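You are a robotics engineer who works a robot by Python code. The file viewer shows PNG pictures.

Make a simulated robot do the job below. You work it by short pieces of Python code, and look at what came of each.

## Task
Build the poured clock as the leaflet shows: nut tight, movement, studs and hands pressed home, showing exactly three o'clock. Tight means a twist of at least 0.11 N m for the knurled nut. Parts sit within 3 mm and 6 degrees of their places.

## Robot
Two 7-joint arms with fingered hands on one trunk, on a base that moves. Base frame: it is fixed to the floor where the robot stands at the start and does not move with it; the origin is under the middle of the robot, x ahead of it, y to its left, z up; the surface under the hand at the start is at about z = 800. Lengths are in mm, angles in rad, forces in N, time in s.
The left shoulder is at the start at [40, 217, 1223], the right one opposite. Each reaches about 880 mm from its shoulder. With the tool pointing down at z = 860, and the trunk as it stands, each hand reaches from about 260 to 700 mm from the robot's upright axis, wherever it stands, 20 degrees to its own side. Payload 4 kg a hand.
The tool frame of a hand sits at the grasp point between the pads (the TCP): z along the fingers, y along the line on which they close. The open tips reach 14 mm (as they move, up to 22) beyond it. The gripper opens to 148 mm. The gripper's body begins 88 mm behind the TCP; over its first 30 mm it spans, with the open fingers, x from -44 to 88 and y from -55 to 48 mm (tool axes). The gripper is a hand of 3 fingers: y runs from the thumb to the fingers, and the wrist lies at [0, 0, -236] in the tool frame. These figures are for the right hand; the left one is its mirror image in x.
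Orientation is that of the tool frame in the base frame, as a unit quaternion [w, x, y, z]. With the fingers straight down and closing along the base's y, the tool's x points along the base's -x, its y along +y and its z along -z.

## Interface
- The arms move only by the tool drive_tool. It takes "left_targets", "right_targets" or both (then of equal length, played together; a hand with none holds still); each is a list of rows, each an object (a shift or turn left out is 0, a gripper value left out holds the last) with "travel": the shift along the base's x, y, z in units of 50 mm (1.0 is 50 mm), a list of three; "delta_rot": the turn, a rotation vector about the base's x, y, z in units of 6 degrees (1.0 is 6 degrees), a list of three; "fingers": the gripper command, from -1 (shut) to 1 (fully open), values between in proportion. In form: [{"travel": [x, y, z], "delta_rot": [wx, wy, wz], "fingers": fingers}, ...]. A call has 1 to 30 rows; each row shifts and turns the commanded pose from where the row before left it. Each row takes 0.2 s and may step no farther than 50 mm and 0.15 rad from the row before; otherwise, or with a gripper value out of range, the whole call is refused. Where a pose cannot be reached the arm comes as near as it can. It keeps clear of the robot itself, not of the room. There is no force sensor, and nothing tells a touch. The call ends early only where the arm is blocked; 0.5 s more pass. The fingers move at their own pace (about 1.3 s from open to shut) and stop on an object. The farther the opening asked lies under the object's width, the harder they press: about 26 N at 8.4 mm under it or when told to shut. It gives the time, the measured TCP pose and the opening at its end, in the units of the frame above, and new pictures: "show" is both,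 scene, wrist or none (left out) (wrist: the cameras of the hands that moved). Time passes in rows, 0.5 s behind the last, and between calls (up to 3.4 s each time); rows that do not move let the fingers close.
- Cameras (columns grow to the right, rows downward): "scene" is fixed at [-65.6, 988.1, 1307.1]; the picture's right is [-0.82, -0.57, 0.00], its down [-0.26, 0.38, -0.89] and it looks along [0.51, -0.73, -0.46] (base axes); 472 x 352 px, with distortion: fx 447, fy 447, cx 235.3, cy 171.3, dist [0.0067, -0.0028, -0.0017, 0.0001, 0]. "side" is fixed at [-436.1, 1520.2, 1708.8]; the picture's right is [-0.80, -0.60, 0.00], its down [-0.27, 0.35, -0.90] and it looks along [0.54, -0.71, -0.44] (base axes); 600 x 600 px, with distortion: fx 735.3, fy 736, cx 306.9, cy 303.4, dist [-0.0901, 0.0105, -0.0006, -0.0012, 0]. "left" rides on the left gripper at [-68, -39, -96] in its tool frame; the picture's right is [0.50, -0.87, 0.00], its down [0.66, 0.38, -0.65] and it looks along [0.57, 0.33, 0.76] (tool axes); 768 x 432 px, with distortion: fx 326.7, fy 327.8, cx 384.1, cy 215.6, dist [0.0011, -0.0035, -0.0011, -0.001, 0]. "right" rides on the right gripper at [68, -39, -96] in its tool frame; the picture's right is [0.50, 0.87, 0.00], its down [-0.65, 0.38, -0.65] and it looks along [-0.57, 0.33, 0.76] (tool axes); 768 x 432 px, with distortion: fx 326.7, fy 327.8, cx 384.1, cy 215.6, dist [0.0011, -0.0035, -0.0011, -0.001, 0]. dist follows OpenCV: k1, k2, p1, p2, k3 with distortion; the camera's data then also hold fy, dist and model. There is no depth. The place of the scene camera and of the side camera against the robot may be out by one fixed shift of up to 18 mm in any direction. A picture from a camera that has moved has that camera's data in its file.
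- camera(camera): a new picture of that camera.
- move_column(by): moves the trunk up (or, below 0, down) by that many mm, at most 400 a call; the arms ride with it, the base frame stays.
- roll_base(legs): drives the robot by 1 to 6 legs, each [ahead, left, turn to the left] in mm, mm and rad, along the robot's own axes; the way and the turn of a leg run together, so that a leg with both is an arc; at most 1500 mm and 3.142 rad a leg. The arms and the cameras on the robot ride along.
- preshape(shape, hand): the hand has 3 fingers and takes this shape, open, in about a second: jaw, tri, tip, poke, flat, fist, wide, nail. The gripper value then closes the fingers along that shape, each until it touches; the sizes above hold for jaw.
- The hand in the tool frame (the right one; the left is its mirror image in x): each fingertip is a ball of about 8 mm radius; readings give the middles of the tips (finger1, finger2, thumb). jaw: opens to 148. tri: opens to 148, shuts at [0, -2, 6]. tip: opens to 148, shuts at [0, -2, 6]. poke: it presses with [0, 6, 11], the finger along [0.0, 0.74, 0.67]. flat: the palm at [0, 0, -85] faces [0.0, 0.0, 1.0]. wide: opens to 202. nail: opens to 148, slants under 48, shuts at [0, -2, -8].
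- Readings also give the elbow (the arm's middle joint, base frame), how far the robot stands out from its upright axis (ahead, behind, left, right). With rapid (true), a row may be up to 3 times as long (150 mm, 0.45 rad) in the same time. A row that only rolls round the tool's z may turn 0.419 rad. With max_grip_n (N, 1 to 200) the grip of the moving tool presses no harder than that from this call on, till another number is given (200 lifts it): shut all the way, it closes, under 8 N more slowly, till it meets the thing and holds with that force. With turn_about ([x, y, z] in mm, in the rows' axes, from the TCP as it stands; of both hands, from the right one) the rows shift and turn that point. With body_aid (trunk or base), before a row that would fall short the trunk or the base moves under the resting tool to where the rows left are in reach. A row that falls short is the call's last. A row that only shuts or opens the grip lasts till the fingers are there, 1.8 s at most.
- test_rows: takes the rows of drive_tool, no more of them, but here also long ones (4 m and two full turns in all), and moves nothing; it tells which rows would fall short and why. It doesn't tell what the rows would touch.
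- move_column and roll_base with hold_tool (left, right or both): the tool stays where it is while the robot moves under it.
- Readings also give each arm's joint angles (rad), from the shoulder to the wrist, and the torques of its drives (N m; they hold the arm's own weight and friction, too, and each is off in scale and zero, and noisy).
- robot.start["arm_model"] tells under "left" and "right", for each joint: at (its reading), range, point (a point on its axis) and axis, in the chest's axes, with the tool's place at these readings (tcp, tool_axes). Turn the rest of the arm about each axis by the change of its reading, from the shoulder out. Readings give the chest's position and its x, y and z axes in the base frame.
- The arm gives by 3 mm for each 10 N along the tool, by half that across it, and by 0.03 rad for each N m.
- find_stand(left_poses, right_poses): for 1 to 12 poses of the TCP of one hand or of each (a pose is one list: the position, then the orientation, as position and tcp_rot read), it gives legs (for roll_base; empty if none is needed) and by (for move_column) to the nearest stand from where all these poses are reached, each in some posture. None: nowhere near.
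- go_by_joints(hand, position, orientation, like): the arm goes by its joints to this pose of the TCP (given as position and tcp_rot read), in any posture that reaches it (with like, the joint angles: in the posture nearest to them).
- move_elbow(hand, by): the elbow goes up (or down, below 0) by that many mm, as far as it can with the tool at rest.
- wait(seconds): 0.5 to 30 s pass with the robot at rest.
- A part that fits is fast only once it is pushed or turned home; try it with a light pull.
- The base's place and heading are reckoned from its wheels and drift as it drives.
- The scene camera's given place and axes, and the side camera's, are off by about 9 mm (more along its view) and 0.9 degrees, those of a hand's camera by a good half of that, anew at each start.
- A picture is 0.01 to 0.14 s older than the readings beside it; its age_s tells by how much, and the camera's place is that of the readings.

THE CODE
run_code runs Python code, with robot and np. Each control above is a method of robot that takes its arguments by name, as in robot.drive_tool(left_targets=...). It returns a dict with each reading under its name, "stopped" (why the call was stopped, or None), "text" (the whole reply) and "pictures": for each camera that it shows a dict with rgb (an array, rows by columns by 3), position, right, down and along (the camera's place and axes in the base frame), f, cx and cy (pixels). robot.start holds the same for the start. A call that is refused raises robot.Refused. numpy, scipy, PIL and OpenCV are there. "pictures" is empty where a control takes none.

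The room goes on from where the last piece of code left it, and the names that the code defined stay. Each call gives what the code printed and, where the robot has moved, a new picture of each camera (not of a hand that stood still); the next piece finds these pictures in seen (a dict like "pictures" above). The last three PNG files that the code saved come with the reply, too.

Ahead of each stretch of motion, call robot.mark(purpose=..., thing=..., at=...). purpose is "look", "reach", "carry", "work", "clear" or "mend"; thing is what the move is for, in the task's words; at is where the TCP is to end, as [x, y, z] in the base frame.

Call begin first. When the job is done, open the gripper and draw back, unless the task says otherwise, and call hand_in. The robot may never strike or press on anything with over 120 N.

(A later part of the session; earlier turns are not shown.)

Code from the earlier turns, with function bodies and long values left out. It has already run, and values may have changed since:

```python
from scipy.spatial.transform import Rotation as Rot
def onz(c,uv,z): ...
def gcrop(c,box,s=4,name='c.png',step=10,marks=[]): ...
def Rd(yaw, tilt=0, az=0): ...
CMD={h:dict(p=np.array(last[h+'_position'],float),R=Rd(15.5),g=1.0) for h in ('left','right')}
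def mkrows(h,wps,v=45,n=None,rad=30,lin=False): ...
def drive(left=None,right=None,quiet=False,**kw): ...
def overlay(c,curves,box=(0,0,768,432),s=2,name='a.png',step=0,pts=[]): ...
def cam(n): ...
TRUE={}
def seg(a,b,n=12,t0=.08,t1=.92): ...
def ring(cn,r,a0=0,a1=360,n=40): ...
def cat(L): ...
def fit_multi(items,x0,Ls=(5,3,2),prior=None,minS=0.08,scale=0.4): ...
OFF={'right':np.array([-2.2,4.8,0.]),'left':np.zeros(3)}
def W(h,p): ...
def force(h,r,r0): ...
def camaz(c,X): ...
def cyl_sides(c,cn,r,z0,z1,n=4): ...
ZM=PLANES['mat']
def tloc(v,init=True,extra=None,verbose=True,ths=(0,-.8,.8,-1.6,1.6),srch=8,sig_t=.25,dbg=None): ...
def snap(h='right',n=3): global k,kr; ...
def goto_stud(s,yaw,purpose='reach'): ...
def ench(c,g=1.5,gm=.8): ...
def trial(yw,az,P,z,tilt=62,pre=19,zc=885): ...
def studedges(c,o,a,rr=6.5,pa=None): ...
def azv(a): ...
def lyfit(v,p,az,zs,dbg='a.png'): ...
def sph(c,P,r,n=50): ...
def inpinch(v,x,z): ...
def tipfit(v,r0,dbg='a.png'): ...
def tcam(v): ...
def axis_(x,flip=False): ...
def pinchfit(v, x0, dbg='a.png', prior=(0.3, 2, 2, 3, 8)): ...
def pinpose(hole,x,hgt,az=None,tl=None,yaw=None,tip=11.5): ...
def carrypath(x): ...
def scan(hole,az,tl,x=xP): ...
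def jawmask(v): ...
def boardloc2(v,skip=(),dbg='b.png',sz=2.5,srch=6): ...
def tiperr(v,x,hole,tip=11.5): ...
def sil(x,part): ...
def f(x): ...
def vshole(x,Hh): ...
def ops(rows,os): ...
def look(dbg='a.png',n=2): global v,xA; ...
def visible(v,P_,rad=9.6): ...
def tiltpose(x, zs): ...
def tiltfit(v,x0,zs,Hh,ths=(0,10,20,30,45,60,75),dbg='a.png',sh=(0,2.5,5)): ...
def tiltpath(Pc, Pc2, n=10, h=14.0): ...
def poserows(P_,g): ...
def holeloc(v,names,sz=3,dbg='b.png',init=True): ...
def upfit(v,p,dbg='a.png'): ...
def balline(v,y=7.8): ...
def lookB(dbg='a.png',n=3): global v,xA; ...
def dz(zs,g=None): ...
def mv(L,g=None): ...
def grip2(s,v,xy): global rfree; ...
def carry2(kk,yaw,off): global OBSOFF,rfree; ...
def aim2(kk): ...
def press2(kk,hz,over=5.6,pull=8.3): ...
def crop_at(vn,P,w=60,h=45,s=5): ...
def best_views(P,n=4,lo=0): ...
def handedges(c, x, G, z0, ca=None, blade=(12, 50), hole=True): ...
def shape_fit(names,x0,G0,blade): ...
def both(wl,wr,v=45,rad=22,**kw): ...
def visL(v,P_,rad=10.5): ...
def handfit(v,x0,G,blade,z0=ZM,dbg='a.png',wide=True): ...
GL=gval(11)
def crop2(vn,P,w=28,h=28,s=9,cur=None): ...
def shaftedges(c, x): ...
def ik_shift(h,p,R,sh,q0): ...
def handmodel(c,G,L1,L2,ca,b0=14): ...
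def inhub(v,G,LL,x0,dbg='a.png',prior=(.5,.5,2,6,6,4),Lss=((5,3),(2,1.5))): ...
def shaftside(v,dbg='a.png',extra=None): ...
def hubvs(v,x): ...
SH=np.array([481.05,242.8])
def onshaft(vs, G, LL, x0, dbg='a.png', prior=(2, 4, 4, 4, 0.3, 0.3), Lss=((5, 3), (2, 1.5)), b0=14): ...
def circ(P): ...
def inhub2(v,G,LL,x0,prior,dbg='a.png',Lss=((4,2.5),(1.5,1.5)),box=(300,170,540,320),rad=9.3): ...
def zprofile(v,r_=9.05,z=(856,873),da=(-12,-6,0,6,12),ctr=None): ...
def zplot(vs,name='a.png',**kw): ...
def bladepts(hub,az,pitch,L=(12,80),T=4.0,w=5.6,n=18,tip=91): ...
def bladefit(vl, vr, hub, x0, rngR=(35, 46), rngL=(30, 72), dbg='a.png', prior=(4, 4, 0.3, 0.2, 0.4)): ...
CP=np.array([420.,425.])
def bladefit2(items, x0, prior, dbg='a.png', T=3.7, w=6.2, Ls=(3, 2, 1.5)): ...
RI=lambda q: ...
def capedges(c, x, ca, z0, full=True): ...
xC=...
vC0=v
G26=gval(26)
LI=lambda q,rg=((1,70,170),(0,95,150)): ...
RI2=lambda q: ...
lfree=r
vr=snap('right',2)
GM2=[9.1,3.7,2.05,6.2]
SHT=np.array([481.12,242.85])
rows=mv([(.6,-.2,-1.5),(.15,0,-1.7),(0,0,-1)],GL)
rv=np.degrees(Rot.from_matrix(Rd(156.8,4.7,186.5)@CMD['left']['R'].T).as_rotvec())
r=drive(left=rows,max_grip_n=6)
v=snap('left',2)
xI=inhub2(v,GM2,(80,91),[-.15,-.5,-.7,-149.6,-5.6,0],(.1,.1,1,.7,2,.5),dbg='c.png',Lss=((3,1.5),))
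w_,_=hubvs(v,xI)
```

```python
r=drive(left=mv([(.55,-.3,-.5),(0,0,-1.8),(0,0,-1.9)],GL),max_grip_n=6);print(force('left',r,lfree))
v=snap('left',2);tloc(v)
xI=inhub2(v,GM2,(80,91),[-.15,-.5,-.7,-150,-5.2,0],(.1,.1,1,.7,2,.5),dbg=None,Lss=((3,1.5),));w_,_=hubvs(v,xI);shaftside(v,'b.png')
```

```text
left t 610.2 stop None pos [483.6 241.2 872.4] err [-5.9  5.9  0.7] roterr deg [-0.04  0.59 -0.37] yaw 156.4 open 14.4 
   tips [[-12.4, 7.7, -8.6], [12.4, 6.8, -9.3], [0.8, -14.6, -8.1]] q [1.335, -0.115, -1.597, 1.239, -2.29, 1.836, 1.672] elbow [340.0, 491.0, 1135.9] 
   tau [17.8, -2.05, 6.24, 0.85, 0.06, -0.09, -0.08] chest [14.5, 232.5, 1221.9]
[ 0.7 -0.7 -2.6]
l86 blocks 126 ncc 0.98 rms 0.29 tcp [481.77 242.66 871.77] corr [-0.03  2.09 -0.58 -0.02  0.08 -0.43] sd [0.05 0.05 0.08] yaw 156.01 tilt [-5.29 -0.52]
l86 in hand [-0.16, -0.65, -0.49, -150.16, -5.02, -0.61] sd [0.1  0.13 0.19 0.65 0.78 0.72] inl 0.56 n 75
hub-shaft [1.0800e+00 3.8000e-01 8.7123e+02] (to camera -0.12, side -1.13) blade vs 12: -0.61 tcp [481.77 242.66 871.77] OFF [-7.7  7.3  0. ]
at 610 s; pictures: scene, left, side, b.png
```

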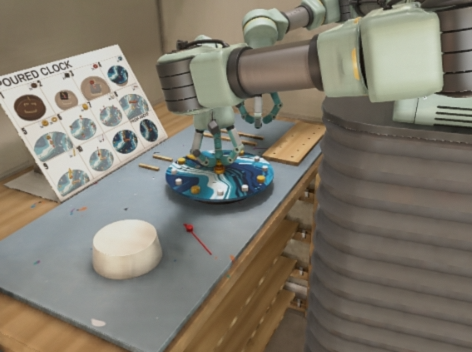

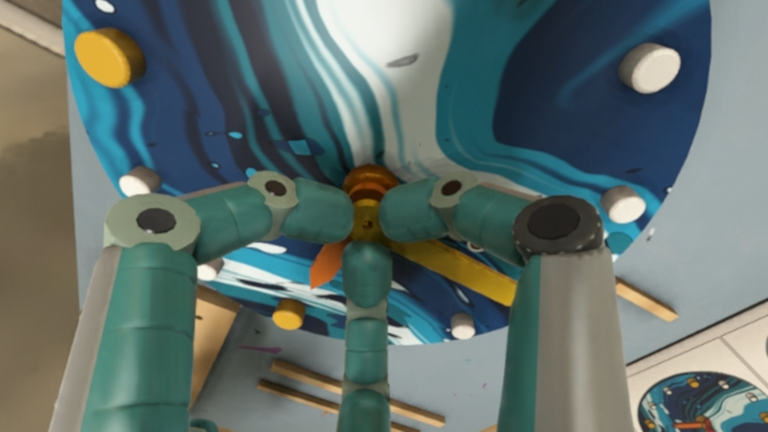

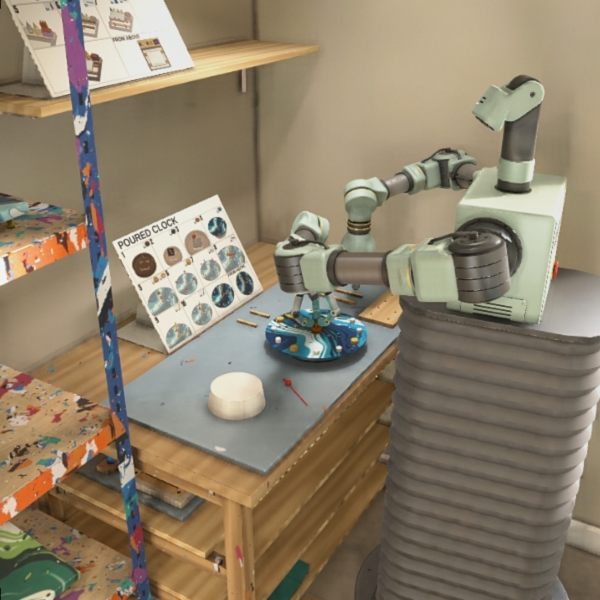

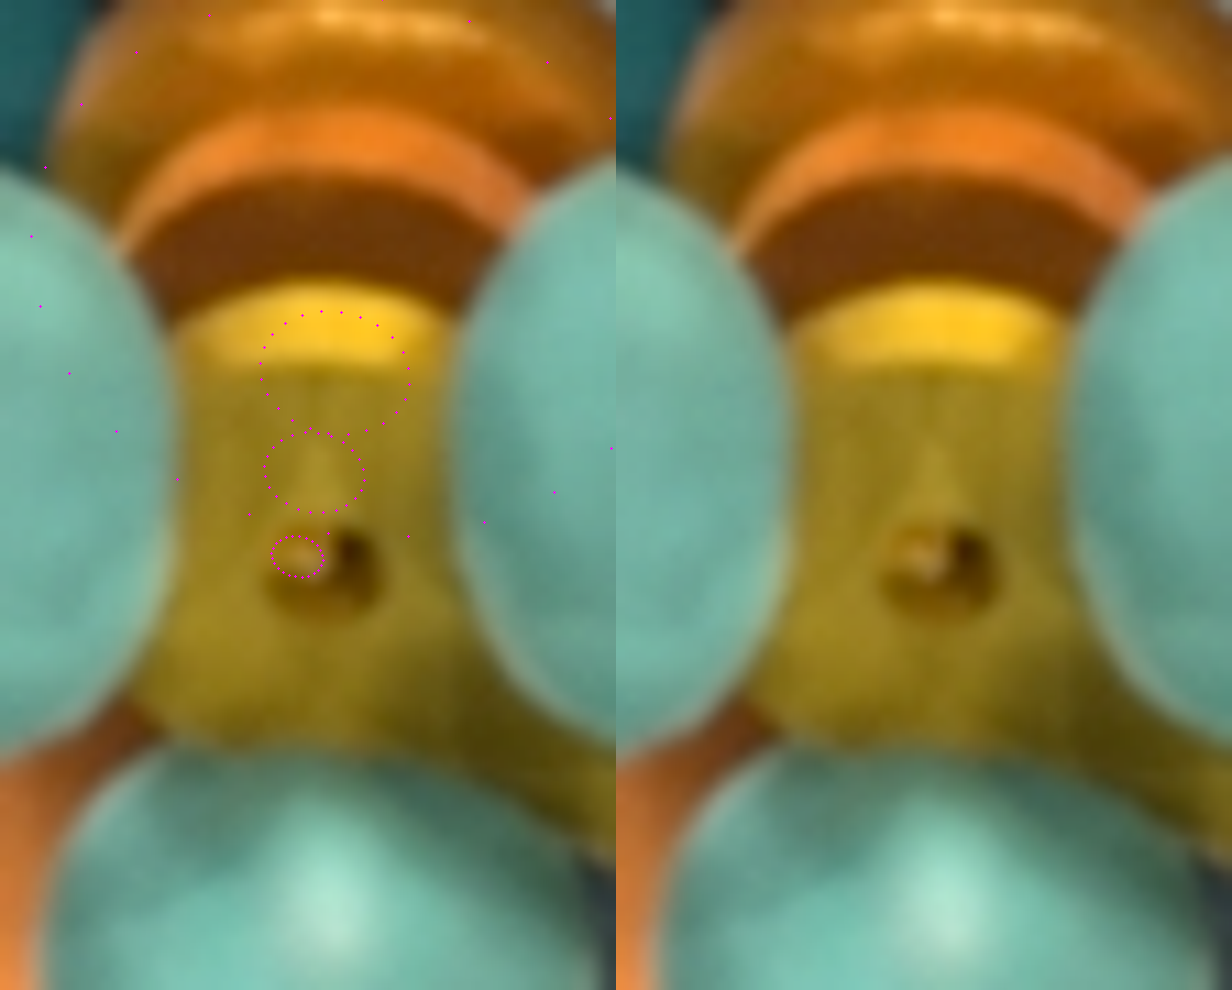

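```python
def zed(v):
    zs,pr=zprofile(v,z=(861,876),ctr=SHT);y=pr[:,1];i0=np.argmin(y[:len(y)*2//3]);j=i0+np.argmax(y[i0:]);th=(y[i0]+y[j])/2;return zs[i0+np.argmax(y[i0:]>th)]
print([(q,round(zed(q),2)) for q in ('l72','l73','l74','l76','l77','l78','l79','l83','l86')])
r=drive(left=mv([(-.55,-.2,-1),(0,0,-1.5),(0,0,-1.3)],GL),max_grip_n=6,quiet=True)
v=snap('left',2);tloc(v);print('F',force('left',r,lfree),'cmd',CMD['left']['p'].round(2),'hub z %.2f'%zed(v));shaftside(v,'b.png')
```

```text
[('l72', np.float64(865.45)), ('l73', np.float64(865.1)), ('l74', np.float64(866.6)), ('l76', np.float64(866.1)), ('l77', np.float64(865.05)), ('l78', np.float64(865.0)), ('l79', np.float64(865.0)), ('l83', np.float64(865.75)), ('l86', np.float64(870.8))]
l87 blocks 123 ncc 0.98 rms 0.29 tcp [480.95 241.98 868.33] corr [ 0.22  0.93  0.02 -0.04  0.04 -0.44] sd [0.05 0.05 0.08] yaw 155.99 tilt [-5.27 -0.52]
F [ 0.5 -1.3 -2.4] cmd [488.91 235.14 867.95] hub z 867.65
at 611 s; pictures: scene, left, side, b.png
```

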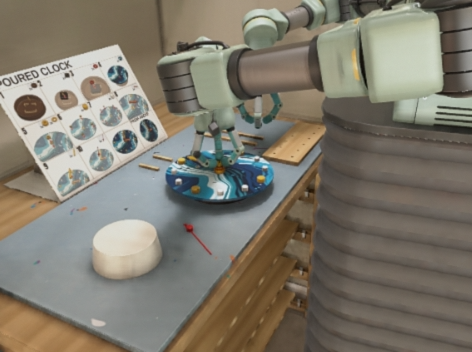

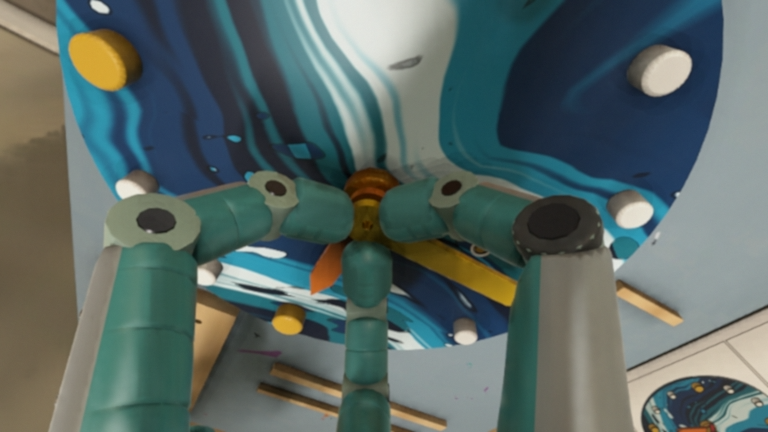

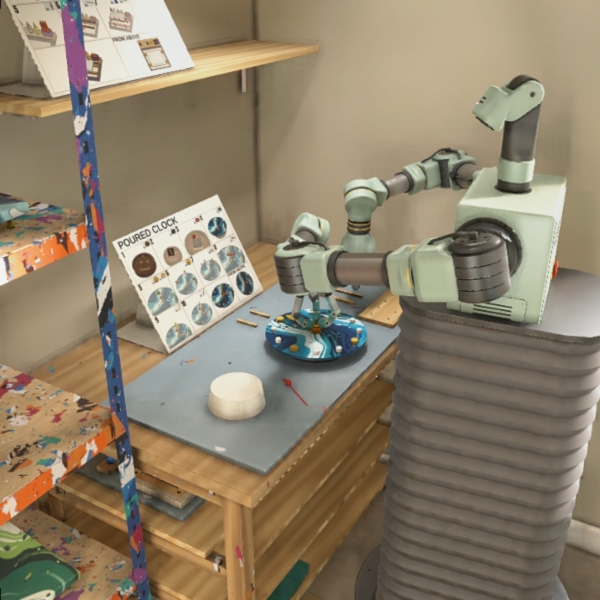

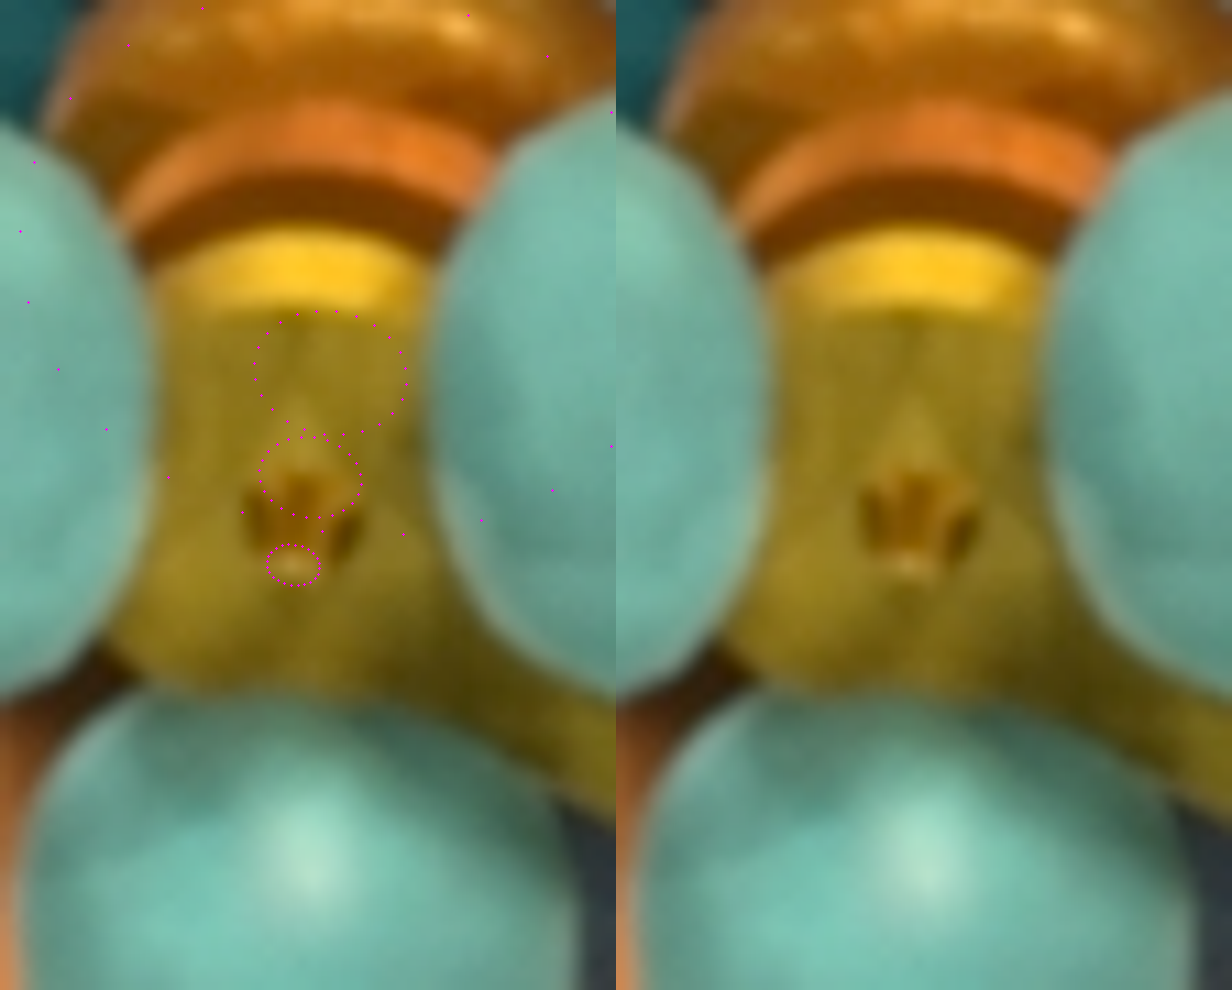

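```python
robot.mark(purpose='work',thing='minute hand',at=[481.0,242.8,865.0])
rows=mv([(0,.15,-1.3),(0,0,-1.3)],GL);rows[0]['delta_rot']=[0,0,.5/6]
for rows,gn in ((rows,6),(dz([-1.2,-1.2],GL),8),(dz([-1.2,-1.2],GL),8)):
    r=drive(left=rows,max_grip_n=gn,quiet=True)
    v=snap('left',1);tloc(v);print('F',force('left',r,lfree),'cmd',CMD['left']['p'].round(2),'hub z %.2f'%zed(v),r['left_opening'] if 'left_opening' in r else '')
shaftside(v,'b.png');vr=snap('right',2);tloc(vr)
xb=bladefit2([LI(v,((1,105,145),(0,105,145))),RI2(vr)],[0,0,865.2,0],(4,4,2,.2),Ls=(2.5,1.5))
```

```text
l88 blocks 120 ncc 0.98 rms 0.29 tcp [480.64 241.97 865.94] corr [ 0.27  1.89  0.13 -0.02  0.18 -0.51] sd [0.05 0.05 0.08] yaw 156.48 tilt [-5.04 -0.95]
F [-0.6 -2.8 -3.3] cmd [488.91 235.29 865.35] hub z 865.15 14.9
l89 blocks 121 ncc 0.98 rms 0.29 tcp [480.49 242.   865.75] corr [ 0.31  1.82  0.04 -0.    0.18 -0.47] sd [0.05 0.05 0.08] yaw 156.45 tilt [-5.04 -0.93]
F [ 0.2 -2.8 -5.3] cmd [488.91 235.29 862.95] hub z 865.05 14.7
l90 blocks 119 ncc 0.98 rms 0.28 tcp [480.47 241.99 865.48] corr [ 0.27  1.85  0.08 -0.08  0.15 -0.47] sd [0.05 0.05 0.08] yaw 156.46 tilt [-4.97 -0.98]
F [  0.8  -3.3 -11.7] cmd [488.91 235.29 860.55] hub z 865.05 15.2
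r214 blocks 81 ncc 0.95 rms 0.22 tcp [498.7   41.63 898.95] corr [-2.58 -0.13  0.98  0.04  0.03 -0.37] sd [0.39 0.72 0.87] yaw 89.42 tilt [-0.11  0.03]
['l90', 'r214'] vs12 -1.00 pitch 0.15 z 865.47 roll 0.0 sd [0.12 0.23 0.14 0.2 ] inl 0.84 n 77
at 613 s; pictures: scene, side, b.png, a.png
```

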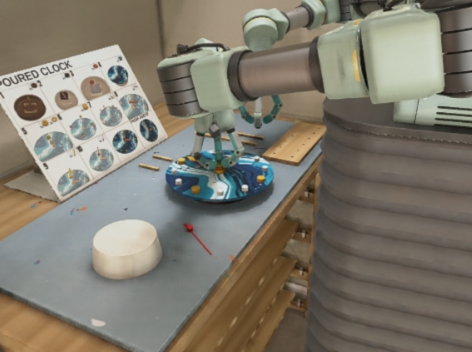

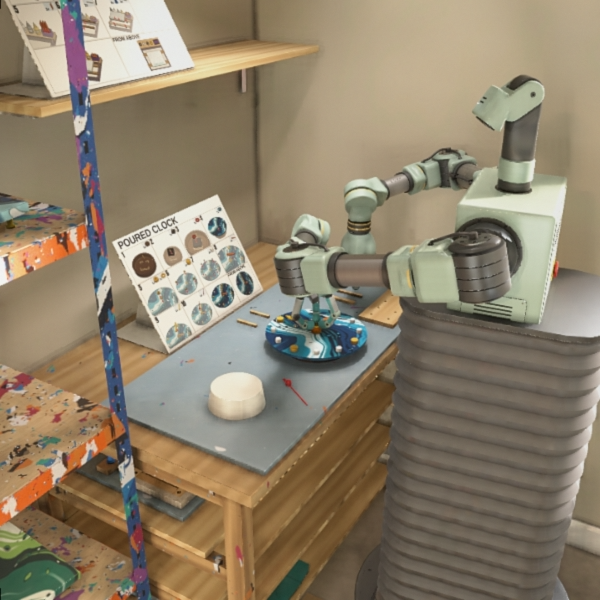

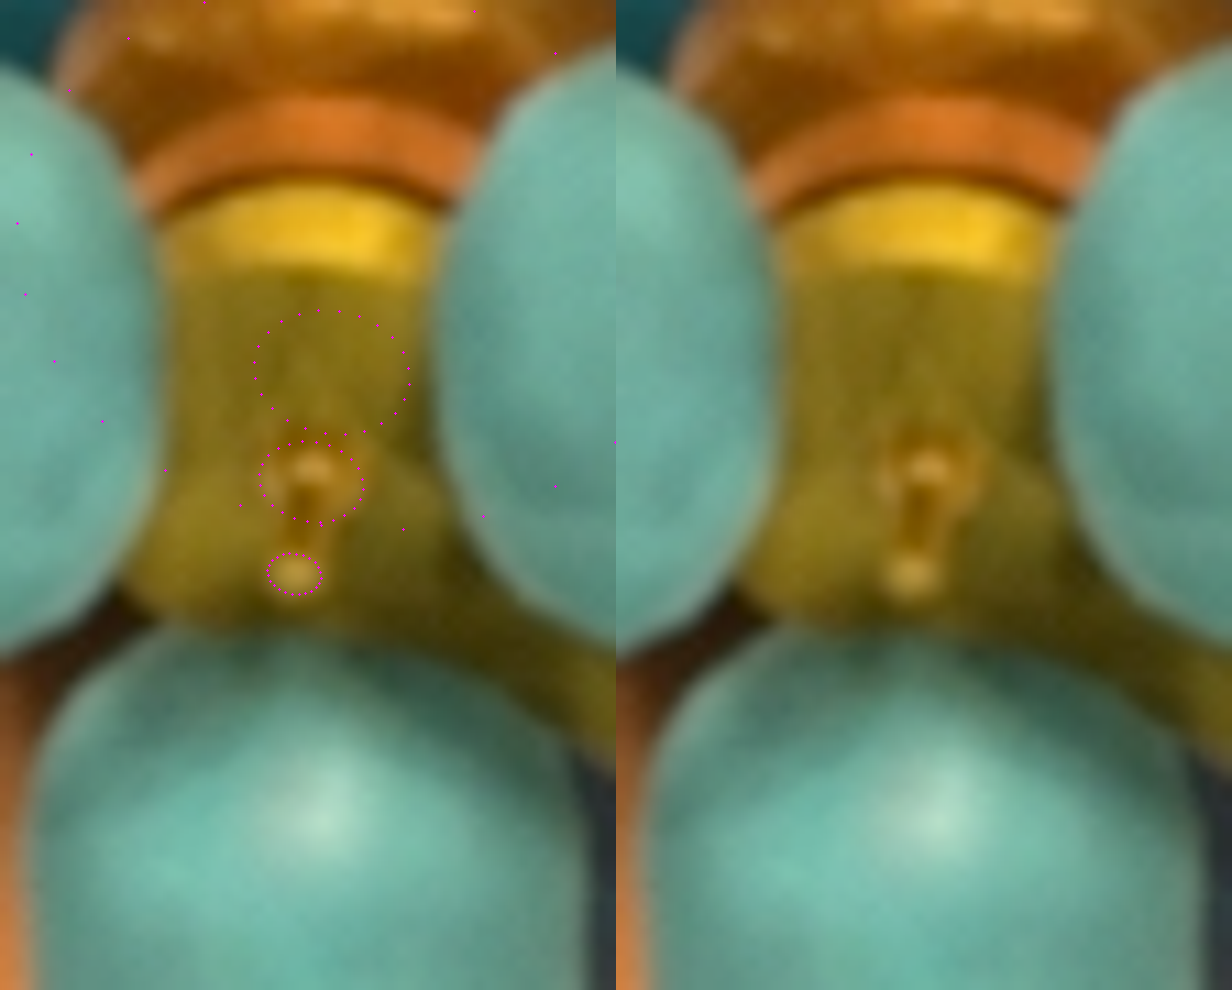

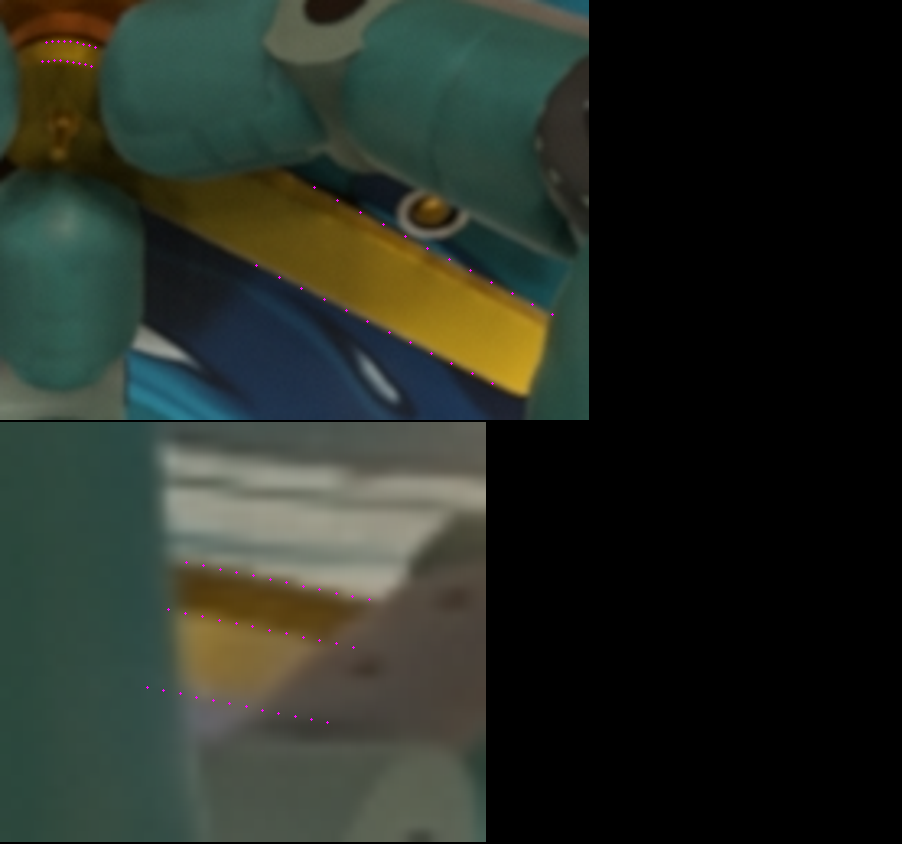

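```python
rows=ops(dz([2,2,0,0,0,0],GL),[11,11,20,26,26,26])
r=drive(left=rows,max_grip_n=6)
v=snap('left',3);tloc(v);print('F',force('left',r,lfree),'cmd',CMD['left']['p'].round(2),'hub z %.2f'%zed(v))
shaftside(v,'b.png');vr=snap('right',3);tloc(vr)
xb=bladefit2([LI(v),RI2(vr)],[-1,0,865.2,0],(4,4,2,.2),Ls=(4,2.5,1.5))
```

```text
left t 615.0 stop None pos [480.7 239.8 864.7] err [-8.2  4.5  0.2] roterr deg [-0.43  0.32 -0.38] yaw 156.9 open 25.0 
   tips [[-18.1, 9.7, -8.9], [17.1, 9.9, -8.8], [0.8, -20.9, -8.0]] q [1.319, -0.113, -1.597, 1.243, -2.297, 1.82, 1.688] elbow [340.8, 487.7, 1132.9] 
   tau [18.34, -1.89, 6.5, 1.27, 0.11, -0.01, -0.04] chest [15.5, 232.3, 1221.4]
l91 blocks 119 ncc 0.98 rms 0.29 tcp [481.17 241.81 865.  ] corr [ 0.49  1.93  0.07 -0.01  0.07 -0.51] sd [0.05 0.06 0.08] yaw 156.47 tilt [-5.06 -0.94]
F [ 0.4 -0.6 -1.2] cmd [488.91 235.29 864.55] hub z 865.10
r215 blocks 72 ncc 0.95 rms 0.26 tcp [499.07  41.42 898.63] corr [-2.64 -0.15  0.94  0.08  0.02 -0.4 ] sd [0.44 0.8  1.  ] yaw 89.40 tilt [-0.12  0.08]
['l91', 'r215'] vs12 -0.90 pitch -0.19 z 865.24 roll 0.0 sd [0.12 0.18 0.09 0.2 ] inl 0.81 n 74
at 615 s; pictures: scene, left, side, b.png, a.png
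```

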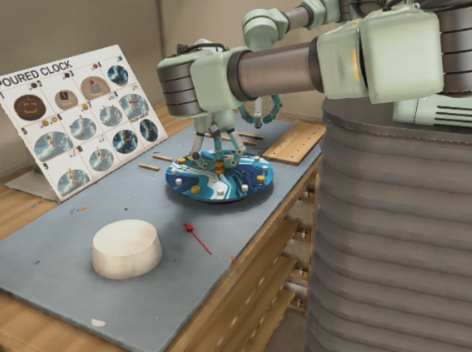

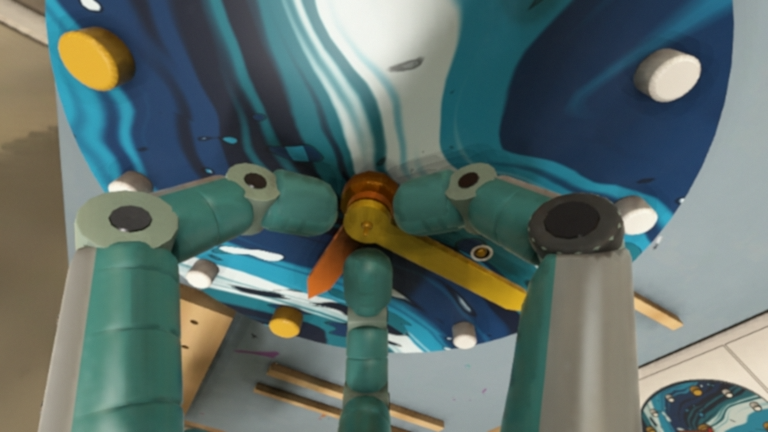

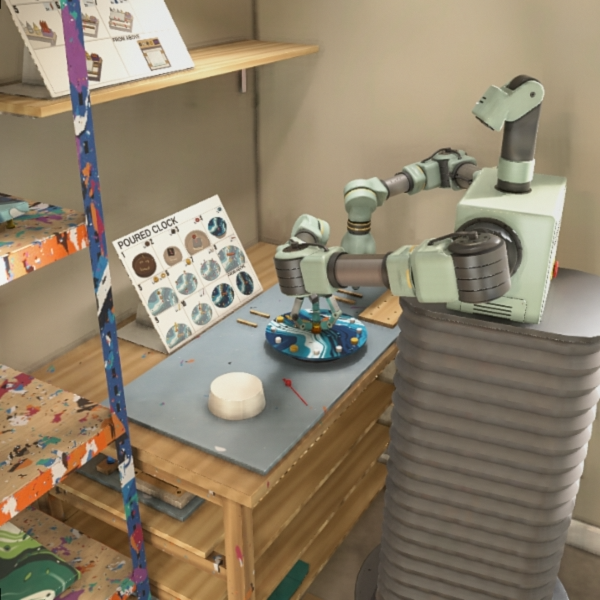

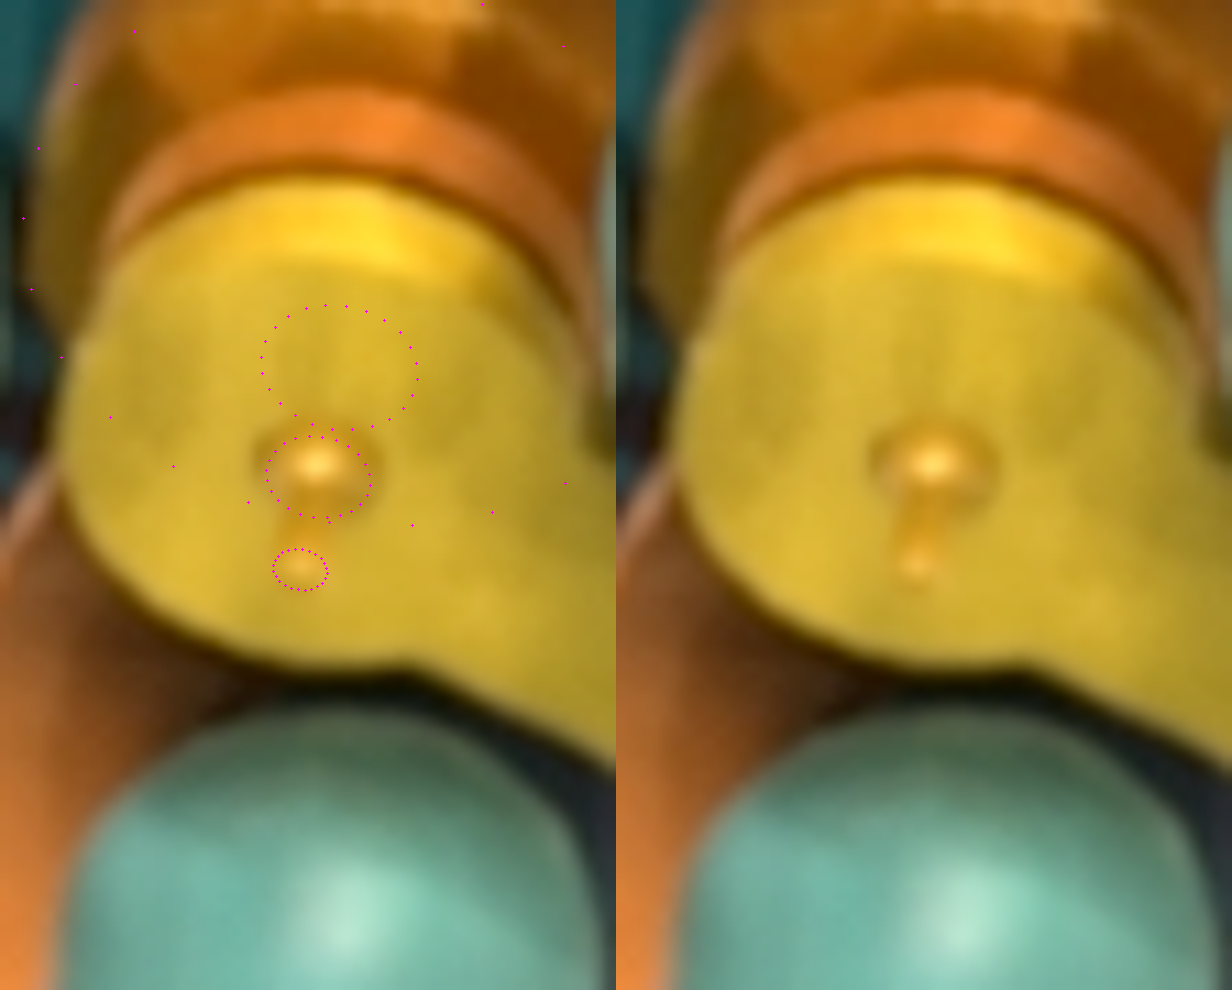

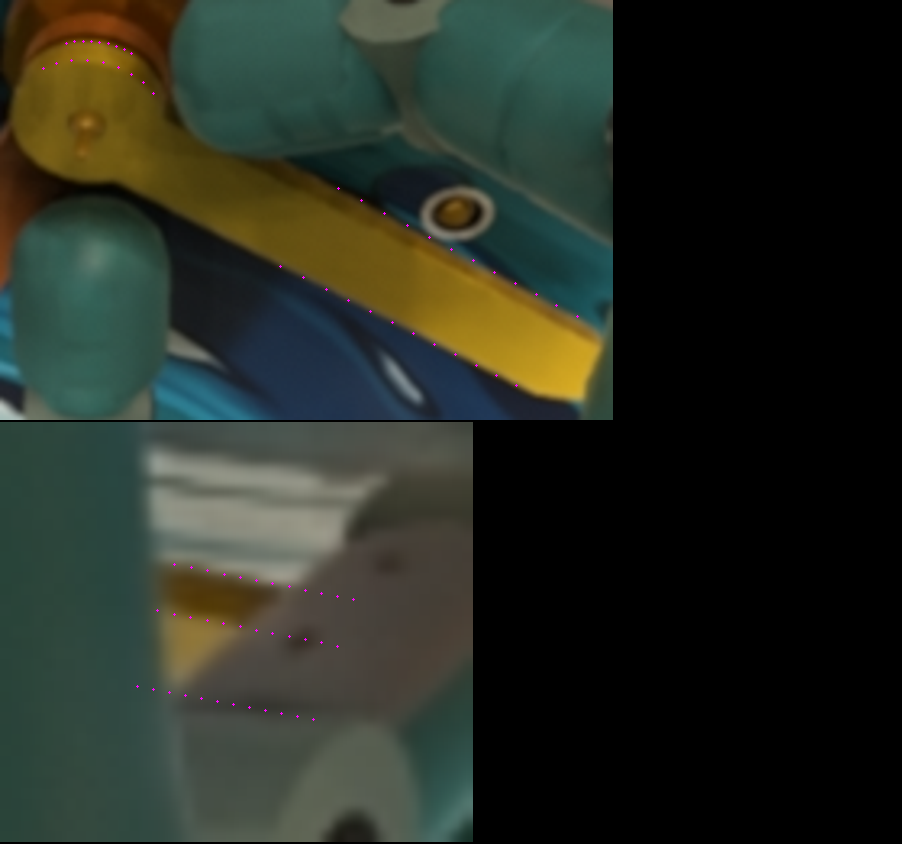

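```python
c=cam(vC0);ca=camaz(c,np.r_[CP,ZM])
def capmodel(c,x,G,ca,z0,bl=(10,62),tail=True):
    # x: cx,cy,az ; G: R,H,blade hw,tail hw,blade T,tail L
    o=np.array([x[0],x[1],z0]);L=[ring((0,0,G[1]),G[0],0,360,24),ring((0,0,0),G[0],ca-8,ca+60,6)]
    P_,T_=cat(L);P2,T2=cyl_sides(c,x[:2],G[0],z0+1.5,z0+G[1]-1.5,3)
    a=azv(x[2]);n=azv(x[2]+90);B=[seg(a*bl[0]+sg*G[2]*n+[0,0,G[4]],a*bl[1]+sg*G[2]*n+[0,0,G[4]],12) for sg in (1,-1)]
    if tail: B+=[seg(-a*16+sg*G[3]*n+[0,0,G[4]],-a*(G[5]-1)+sg*G[3]*n+[0,0,G[4]],4) for sg in (1,-1)]+[seg(-a*G[5]+2*n+[0,0,G[4]],-a*G[5]-2*n+[0,0,G[4]],3)]
    P3,T3=cat(B);return np.vstack([P_+o,P2,P3+o]),np.vstack([T_,T2,T3])
pb=onz(c,np.array([[402.8,110.],[380,150.],[466,0.5]]),ZM+2);print(np.degrees(np.arctan2(pb[:,1]-xC[1],pb[:,0]-xC[0])))
x_,i=fit_multi([(c,lambda x:capmodel(c,x,x[3:],ca,ZM))],[*xC[:2],154.5,6.8,8.5,1.6,2.9,2,24],Ls=(2.5,1.5),prior=[3,3,3,1,3,.3,1,.3,3],minS=.04);print(x_.round(2),i['sd'].round(2),i['inl'])
xC=x_[:3];GC=x_[3:];overlay(c,[i['cur'][0][0]],(320,40,450,215),5,'c.png')
YC=float(xC[2]-27+90+.4);print(YC)
robot.mark(purpose='reach',thing='second hand',at=[*xC[:2].round(1),ZM+1])
OFF['left']=np.array([-7.5,8.,0.]);pc=CMD['left']['p'].copy()
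wps=[(pc+[0,0,38],Rd(157.5,3,186.5),G26),(W('left',[*xC[:2],900]),Rd(YC-2),G26),(W('left',[*xC[:2],ZM+20]),Rd(YC),G26)]
rows,poses=mkrows('left',wps,42,None,28)
t_=robot.test_rows(left_targets=rows)['text'];assert t_.startswith('every'),t_
r=drive(left=rows,max_grip_n=6);lfree2=r
v=snap('left',4);vr=snap('right',4);tloc(vr)
xb=bladefit2([RI(vr)],[-1,0,865.2,0],(.05,4,2,.2),Ls=(4,2.5,1.5))
c=cam(v);ca=camaz(c,np.r_[xC[:2],ZM]);best=None
for d in ((0,0),(2,0),(-2,0),(0,2),(0,-2)):
    x_,i=fit_multi([(c,lambda x:capmodel(c,x,GC,ca,ZM))],xC+[*d,0],Ls=(4,2.5,1.5),prior=[3,3,3],minS=.04)
    if best is None or i['inl']*i['n']>best[1]['inl']*best[1]['n']: best=(x_,i)
xC1,i=best;print(xC1.round(2),i['inl'],'tcp-cap',(TRUE[v][0]-[*xC1[:2],ZM]).round(2));overlay(c,[i['cur'][0][0]],(290,60,470,260),5,'b.png')
```

```text
[154.50151727 154.96561817 154.16297601]
[423.23 426.14 154.18   6.69   8.61   1.57   2.9    0.45  25.54] [0.16 0.07 0.09 0.06 0.27 0.05 0.09 0.42 0.34] 0.9154929577464789
217.57965018151793
left t 618.7 stop None pos [423.1 424.5 832.7] err [-7.6  6.4  0.9] roterr deg [-0.4   0.11 -0.13] yaw -142.6 open 25.3 
   tips [[-18.1, 9.7, -8.9], [18.5, 9.7, -7.6], [0.8, -20.9, -8.0]] q [1.117, 0.419, -1.433, 1.785, -2.608, 1.934, 2.656] elbow [255.9, 666.8, 1071.5] 
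   tau [17.07, 0.2, 6.69, 1.89, 0.08, 0.02, -0.06] chest [15.4, 232.6, 1218.0]
r216 blocks 127 ncc 0.96 rms 0.21 tcp [498.93  41.39 898.79] corr [-2.73 -0.28  1.11  0.04  0.02 -0.43] sd [0.27 0.57 0.67] yaw 89.37 tilt [-0.11  0.04]
['r216'] vs12 -1.00 pitch -0.34 z 865.07 roll 0.1 sd [0.05 0.32 0.12 0.22] inl 0.93 n 44
[423.1  424.98 154.53] 0.9154929577464789 tcp-cap [-1.02 -0.31 20.83]
at 619 s; pictures: scene, left, side, c.png, a.png, b.png
```

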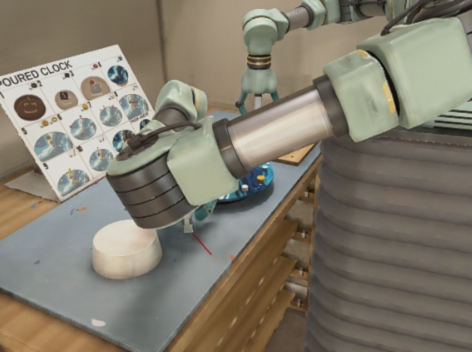

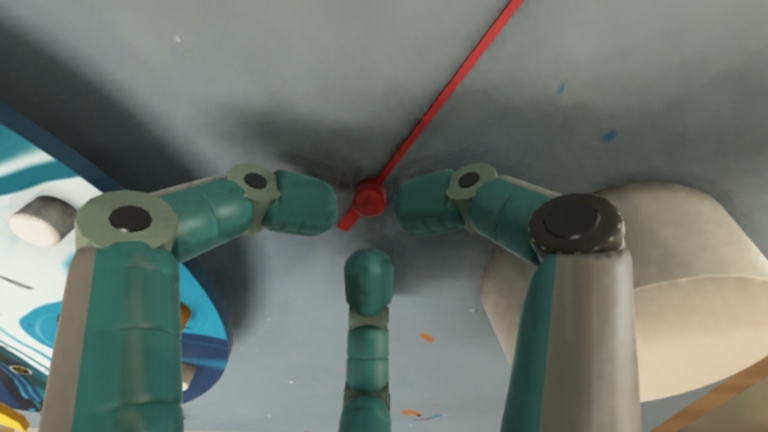

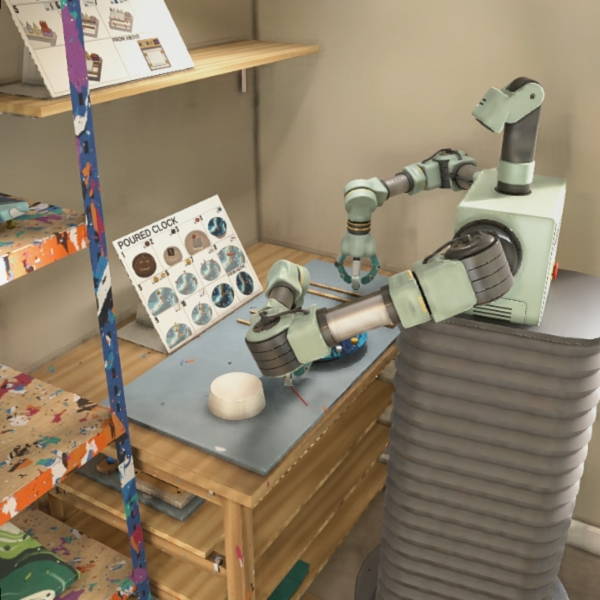

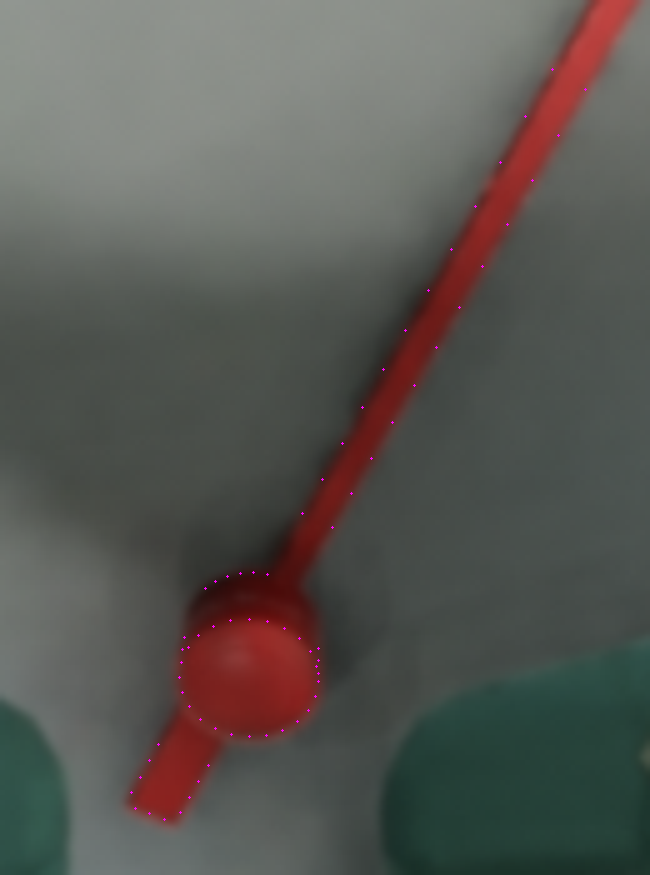

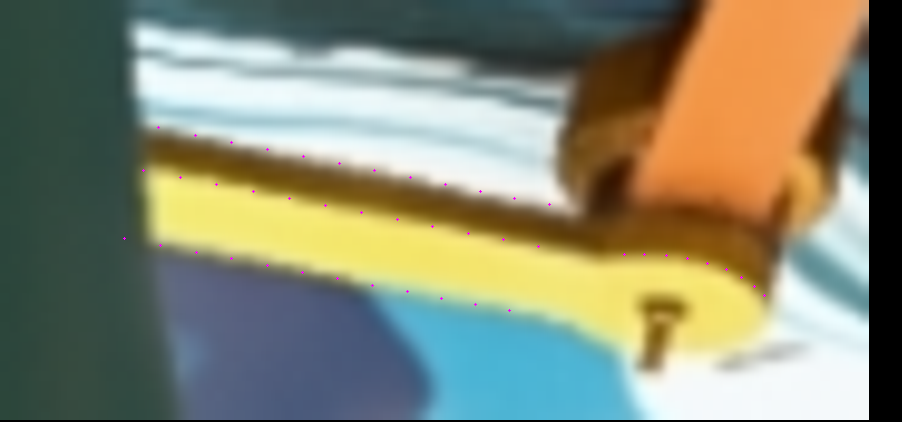

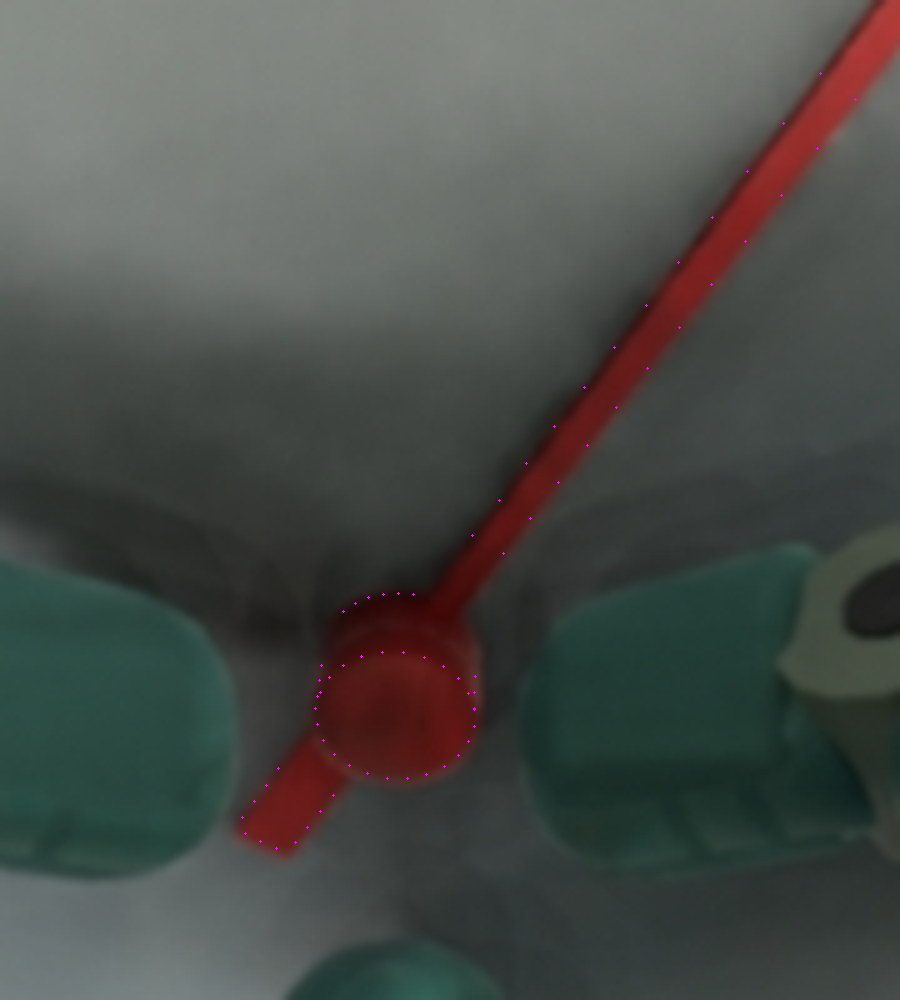

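```python
vC1=v
r=drive(left=mv([(.8,.3,-5),(.2,0,-7),(0,0,-5),(0,0,-2.6)],G26),max_grip_n=6);print(force('left',r,lfree2))
v=snap('left',5);vC2=v
def capfit(v,x0,G,dbg='b.png',z0=ZM):
    c=cam(v);ca=camaz(c,np.r_[x0[:2],z0]);best=None
    for d in ((0,0),(1.5,0),(-1.5,0),(0,1.5),(0,-1.5)):
        ok=visL(v,capmodel(c,x0,G,ca,z0)[0],9.0)
        x_,i=fit_multi([(c,lambda x:tuple(q[ok] for q in capmodel(c,x,G,ca,z0)))],x0+[*d,0],Ls=(4,2.5,1.5),prior=[3,3,3],minS=.04)
        if best is None or i['inl']*i['n']>best[1]['inl']*best[1]['n']: best=(x_,i)
    x_,i=best;print(v,x_.round(2),'inl %.2f n %d'%(i['inl'],i['n']),'tcp-cap',(TRUE[v][0]-[*x_[:2],z0]).round(2));overlay(ench(c,1.6),[i['cur'][0][0]],(310,140,440,280),8,dbg);return x_
xC2=capfit(v,xC1,GC)
gcrop(ench(cam(v),2),(330,180,410,260),13,'c.png',10)
```

```text
left t 619.9 stop None pos [422.2 423.2 813.9] err [-9.5  4.8  1.7] roterr deg [-0.4   0.11 -0.02] yaw -142.4 open 25.3 
   tips [[-18.1, 9.7, -8.9], [18.5, 9.7, -7.6], [0.8, -20.9, -8.0]] q [1.084, 0.41, -1.44, 1.751, -2.623, 1.899, 2.653] elbow [252.4, 661.7, 1057.4] 
   tau [16.14, 0.2, 6.49, 2.34, 0.06, -0.1, -0.01] chest [15.4, 232.6, 1218.0]
[ 0.3 -0.8 -1.2]
l93 [422.37 423.55 154.45] inl 0.62 n 71 tcp-cap [-0.16 -0.46  1.95]
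at 620 s; pictures: scene, left, side, b.png, c.png
```

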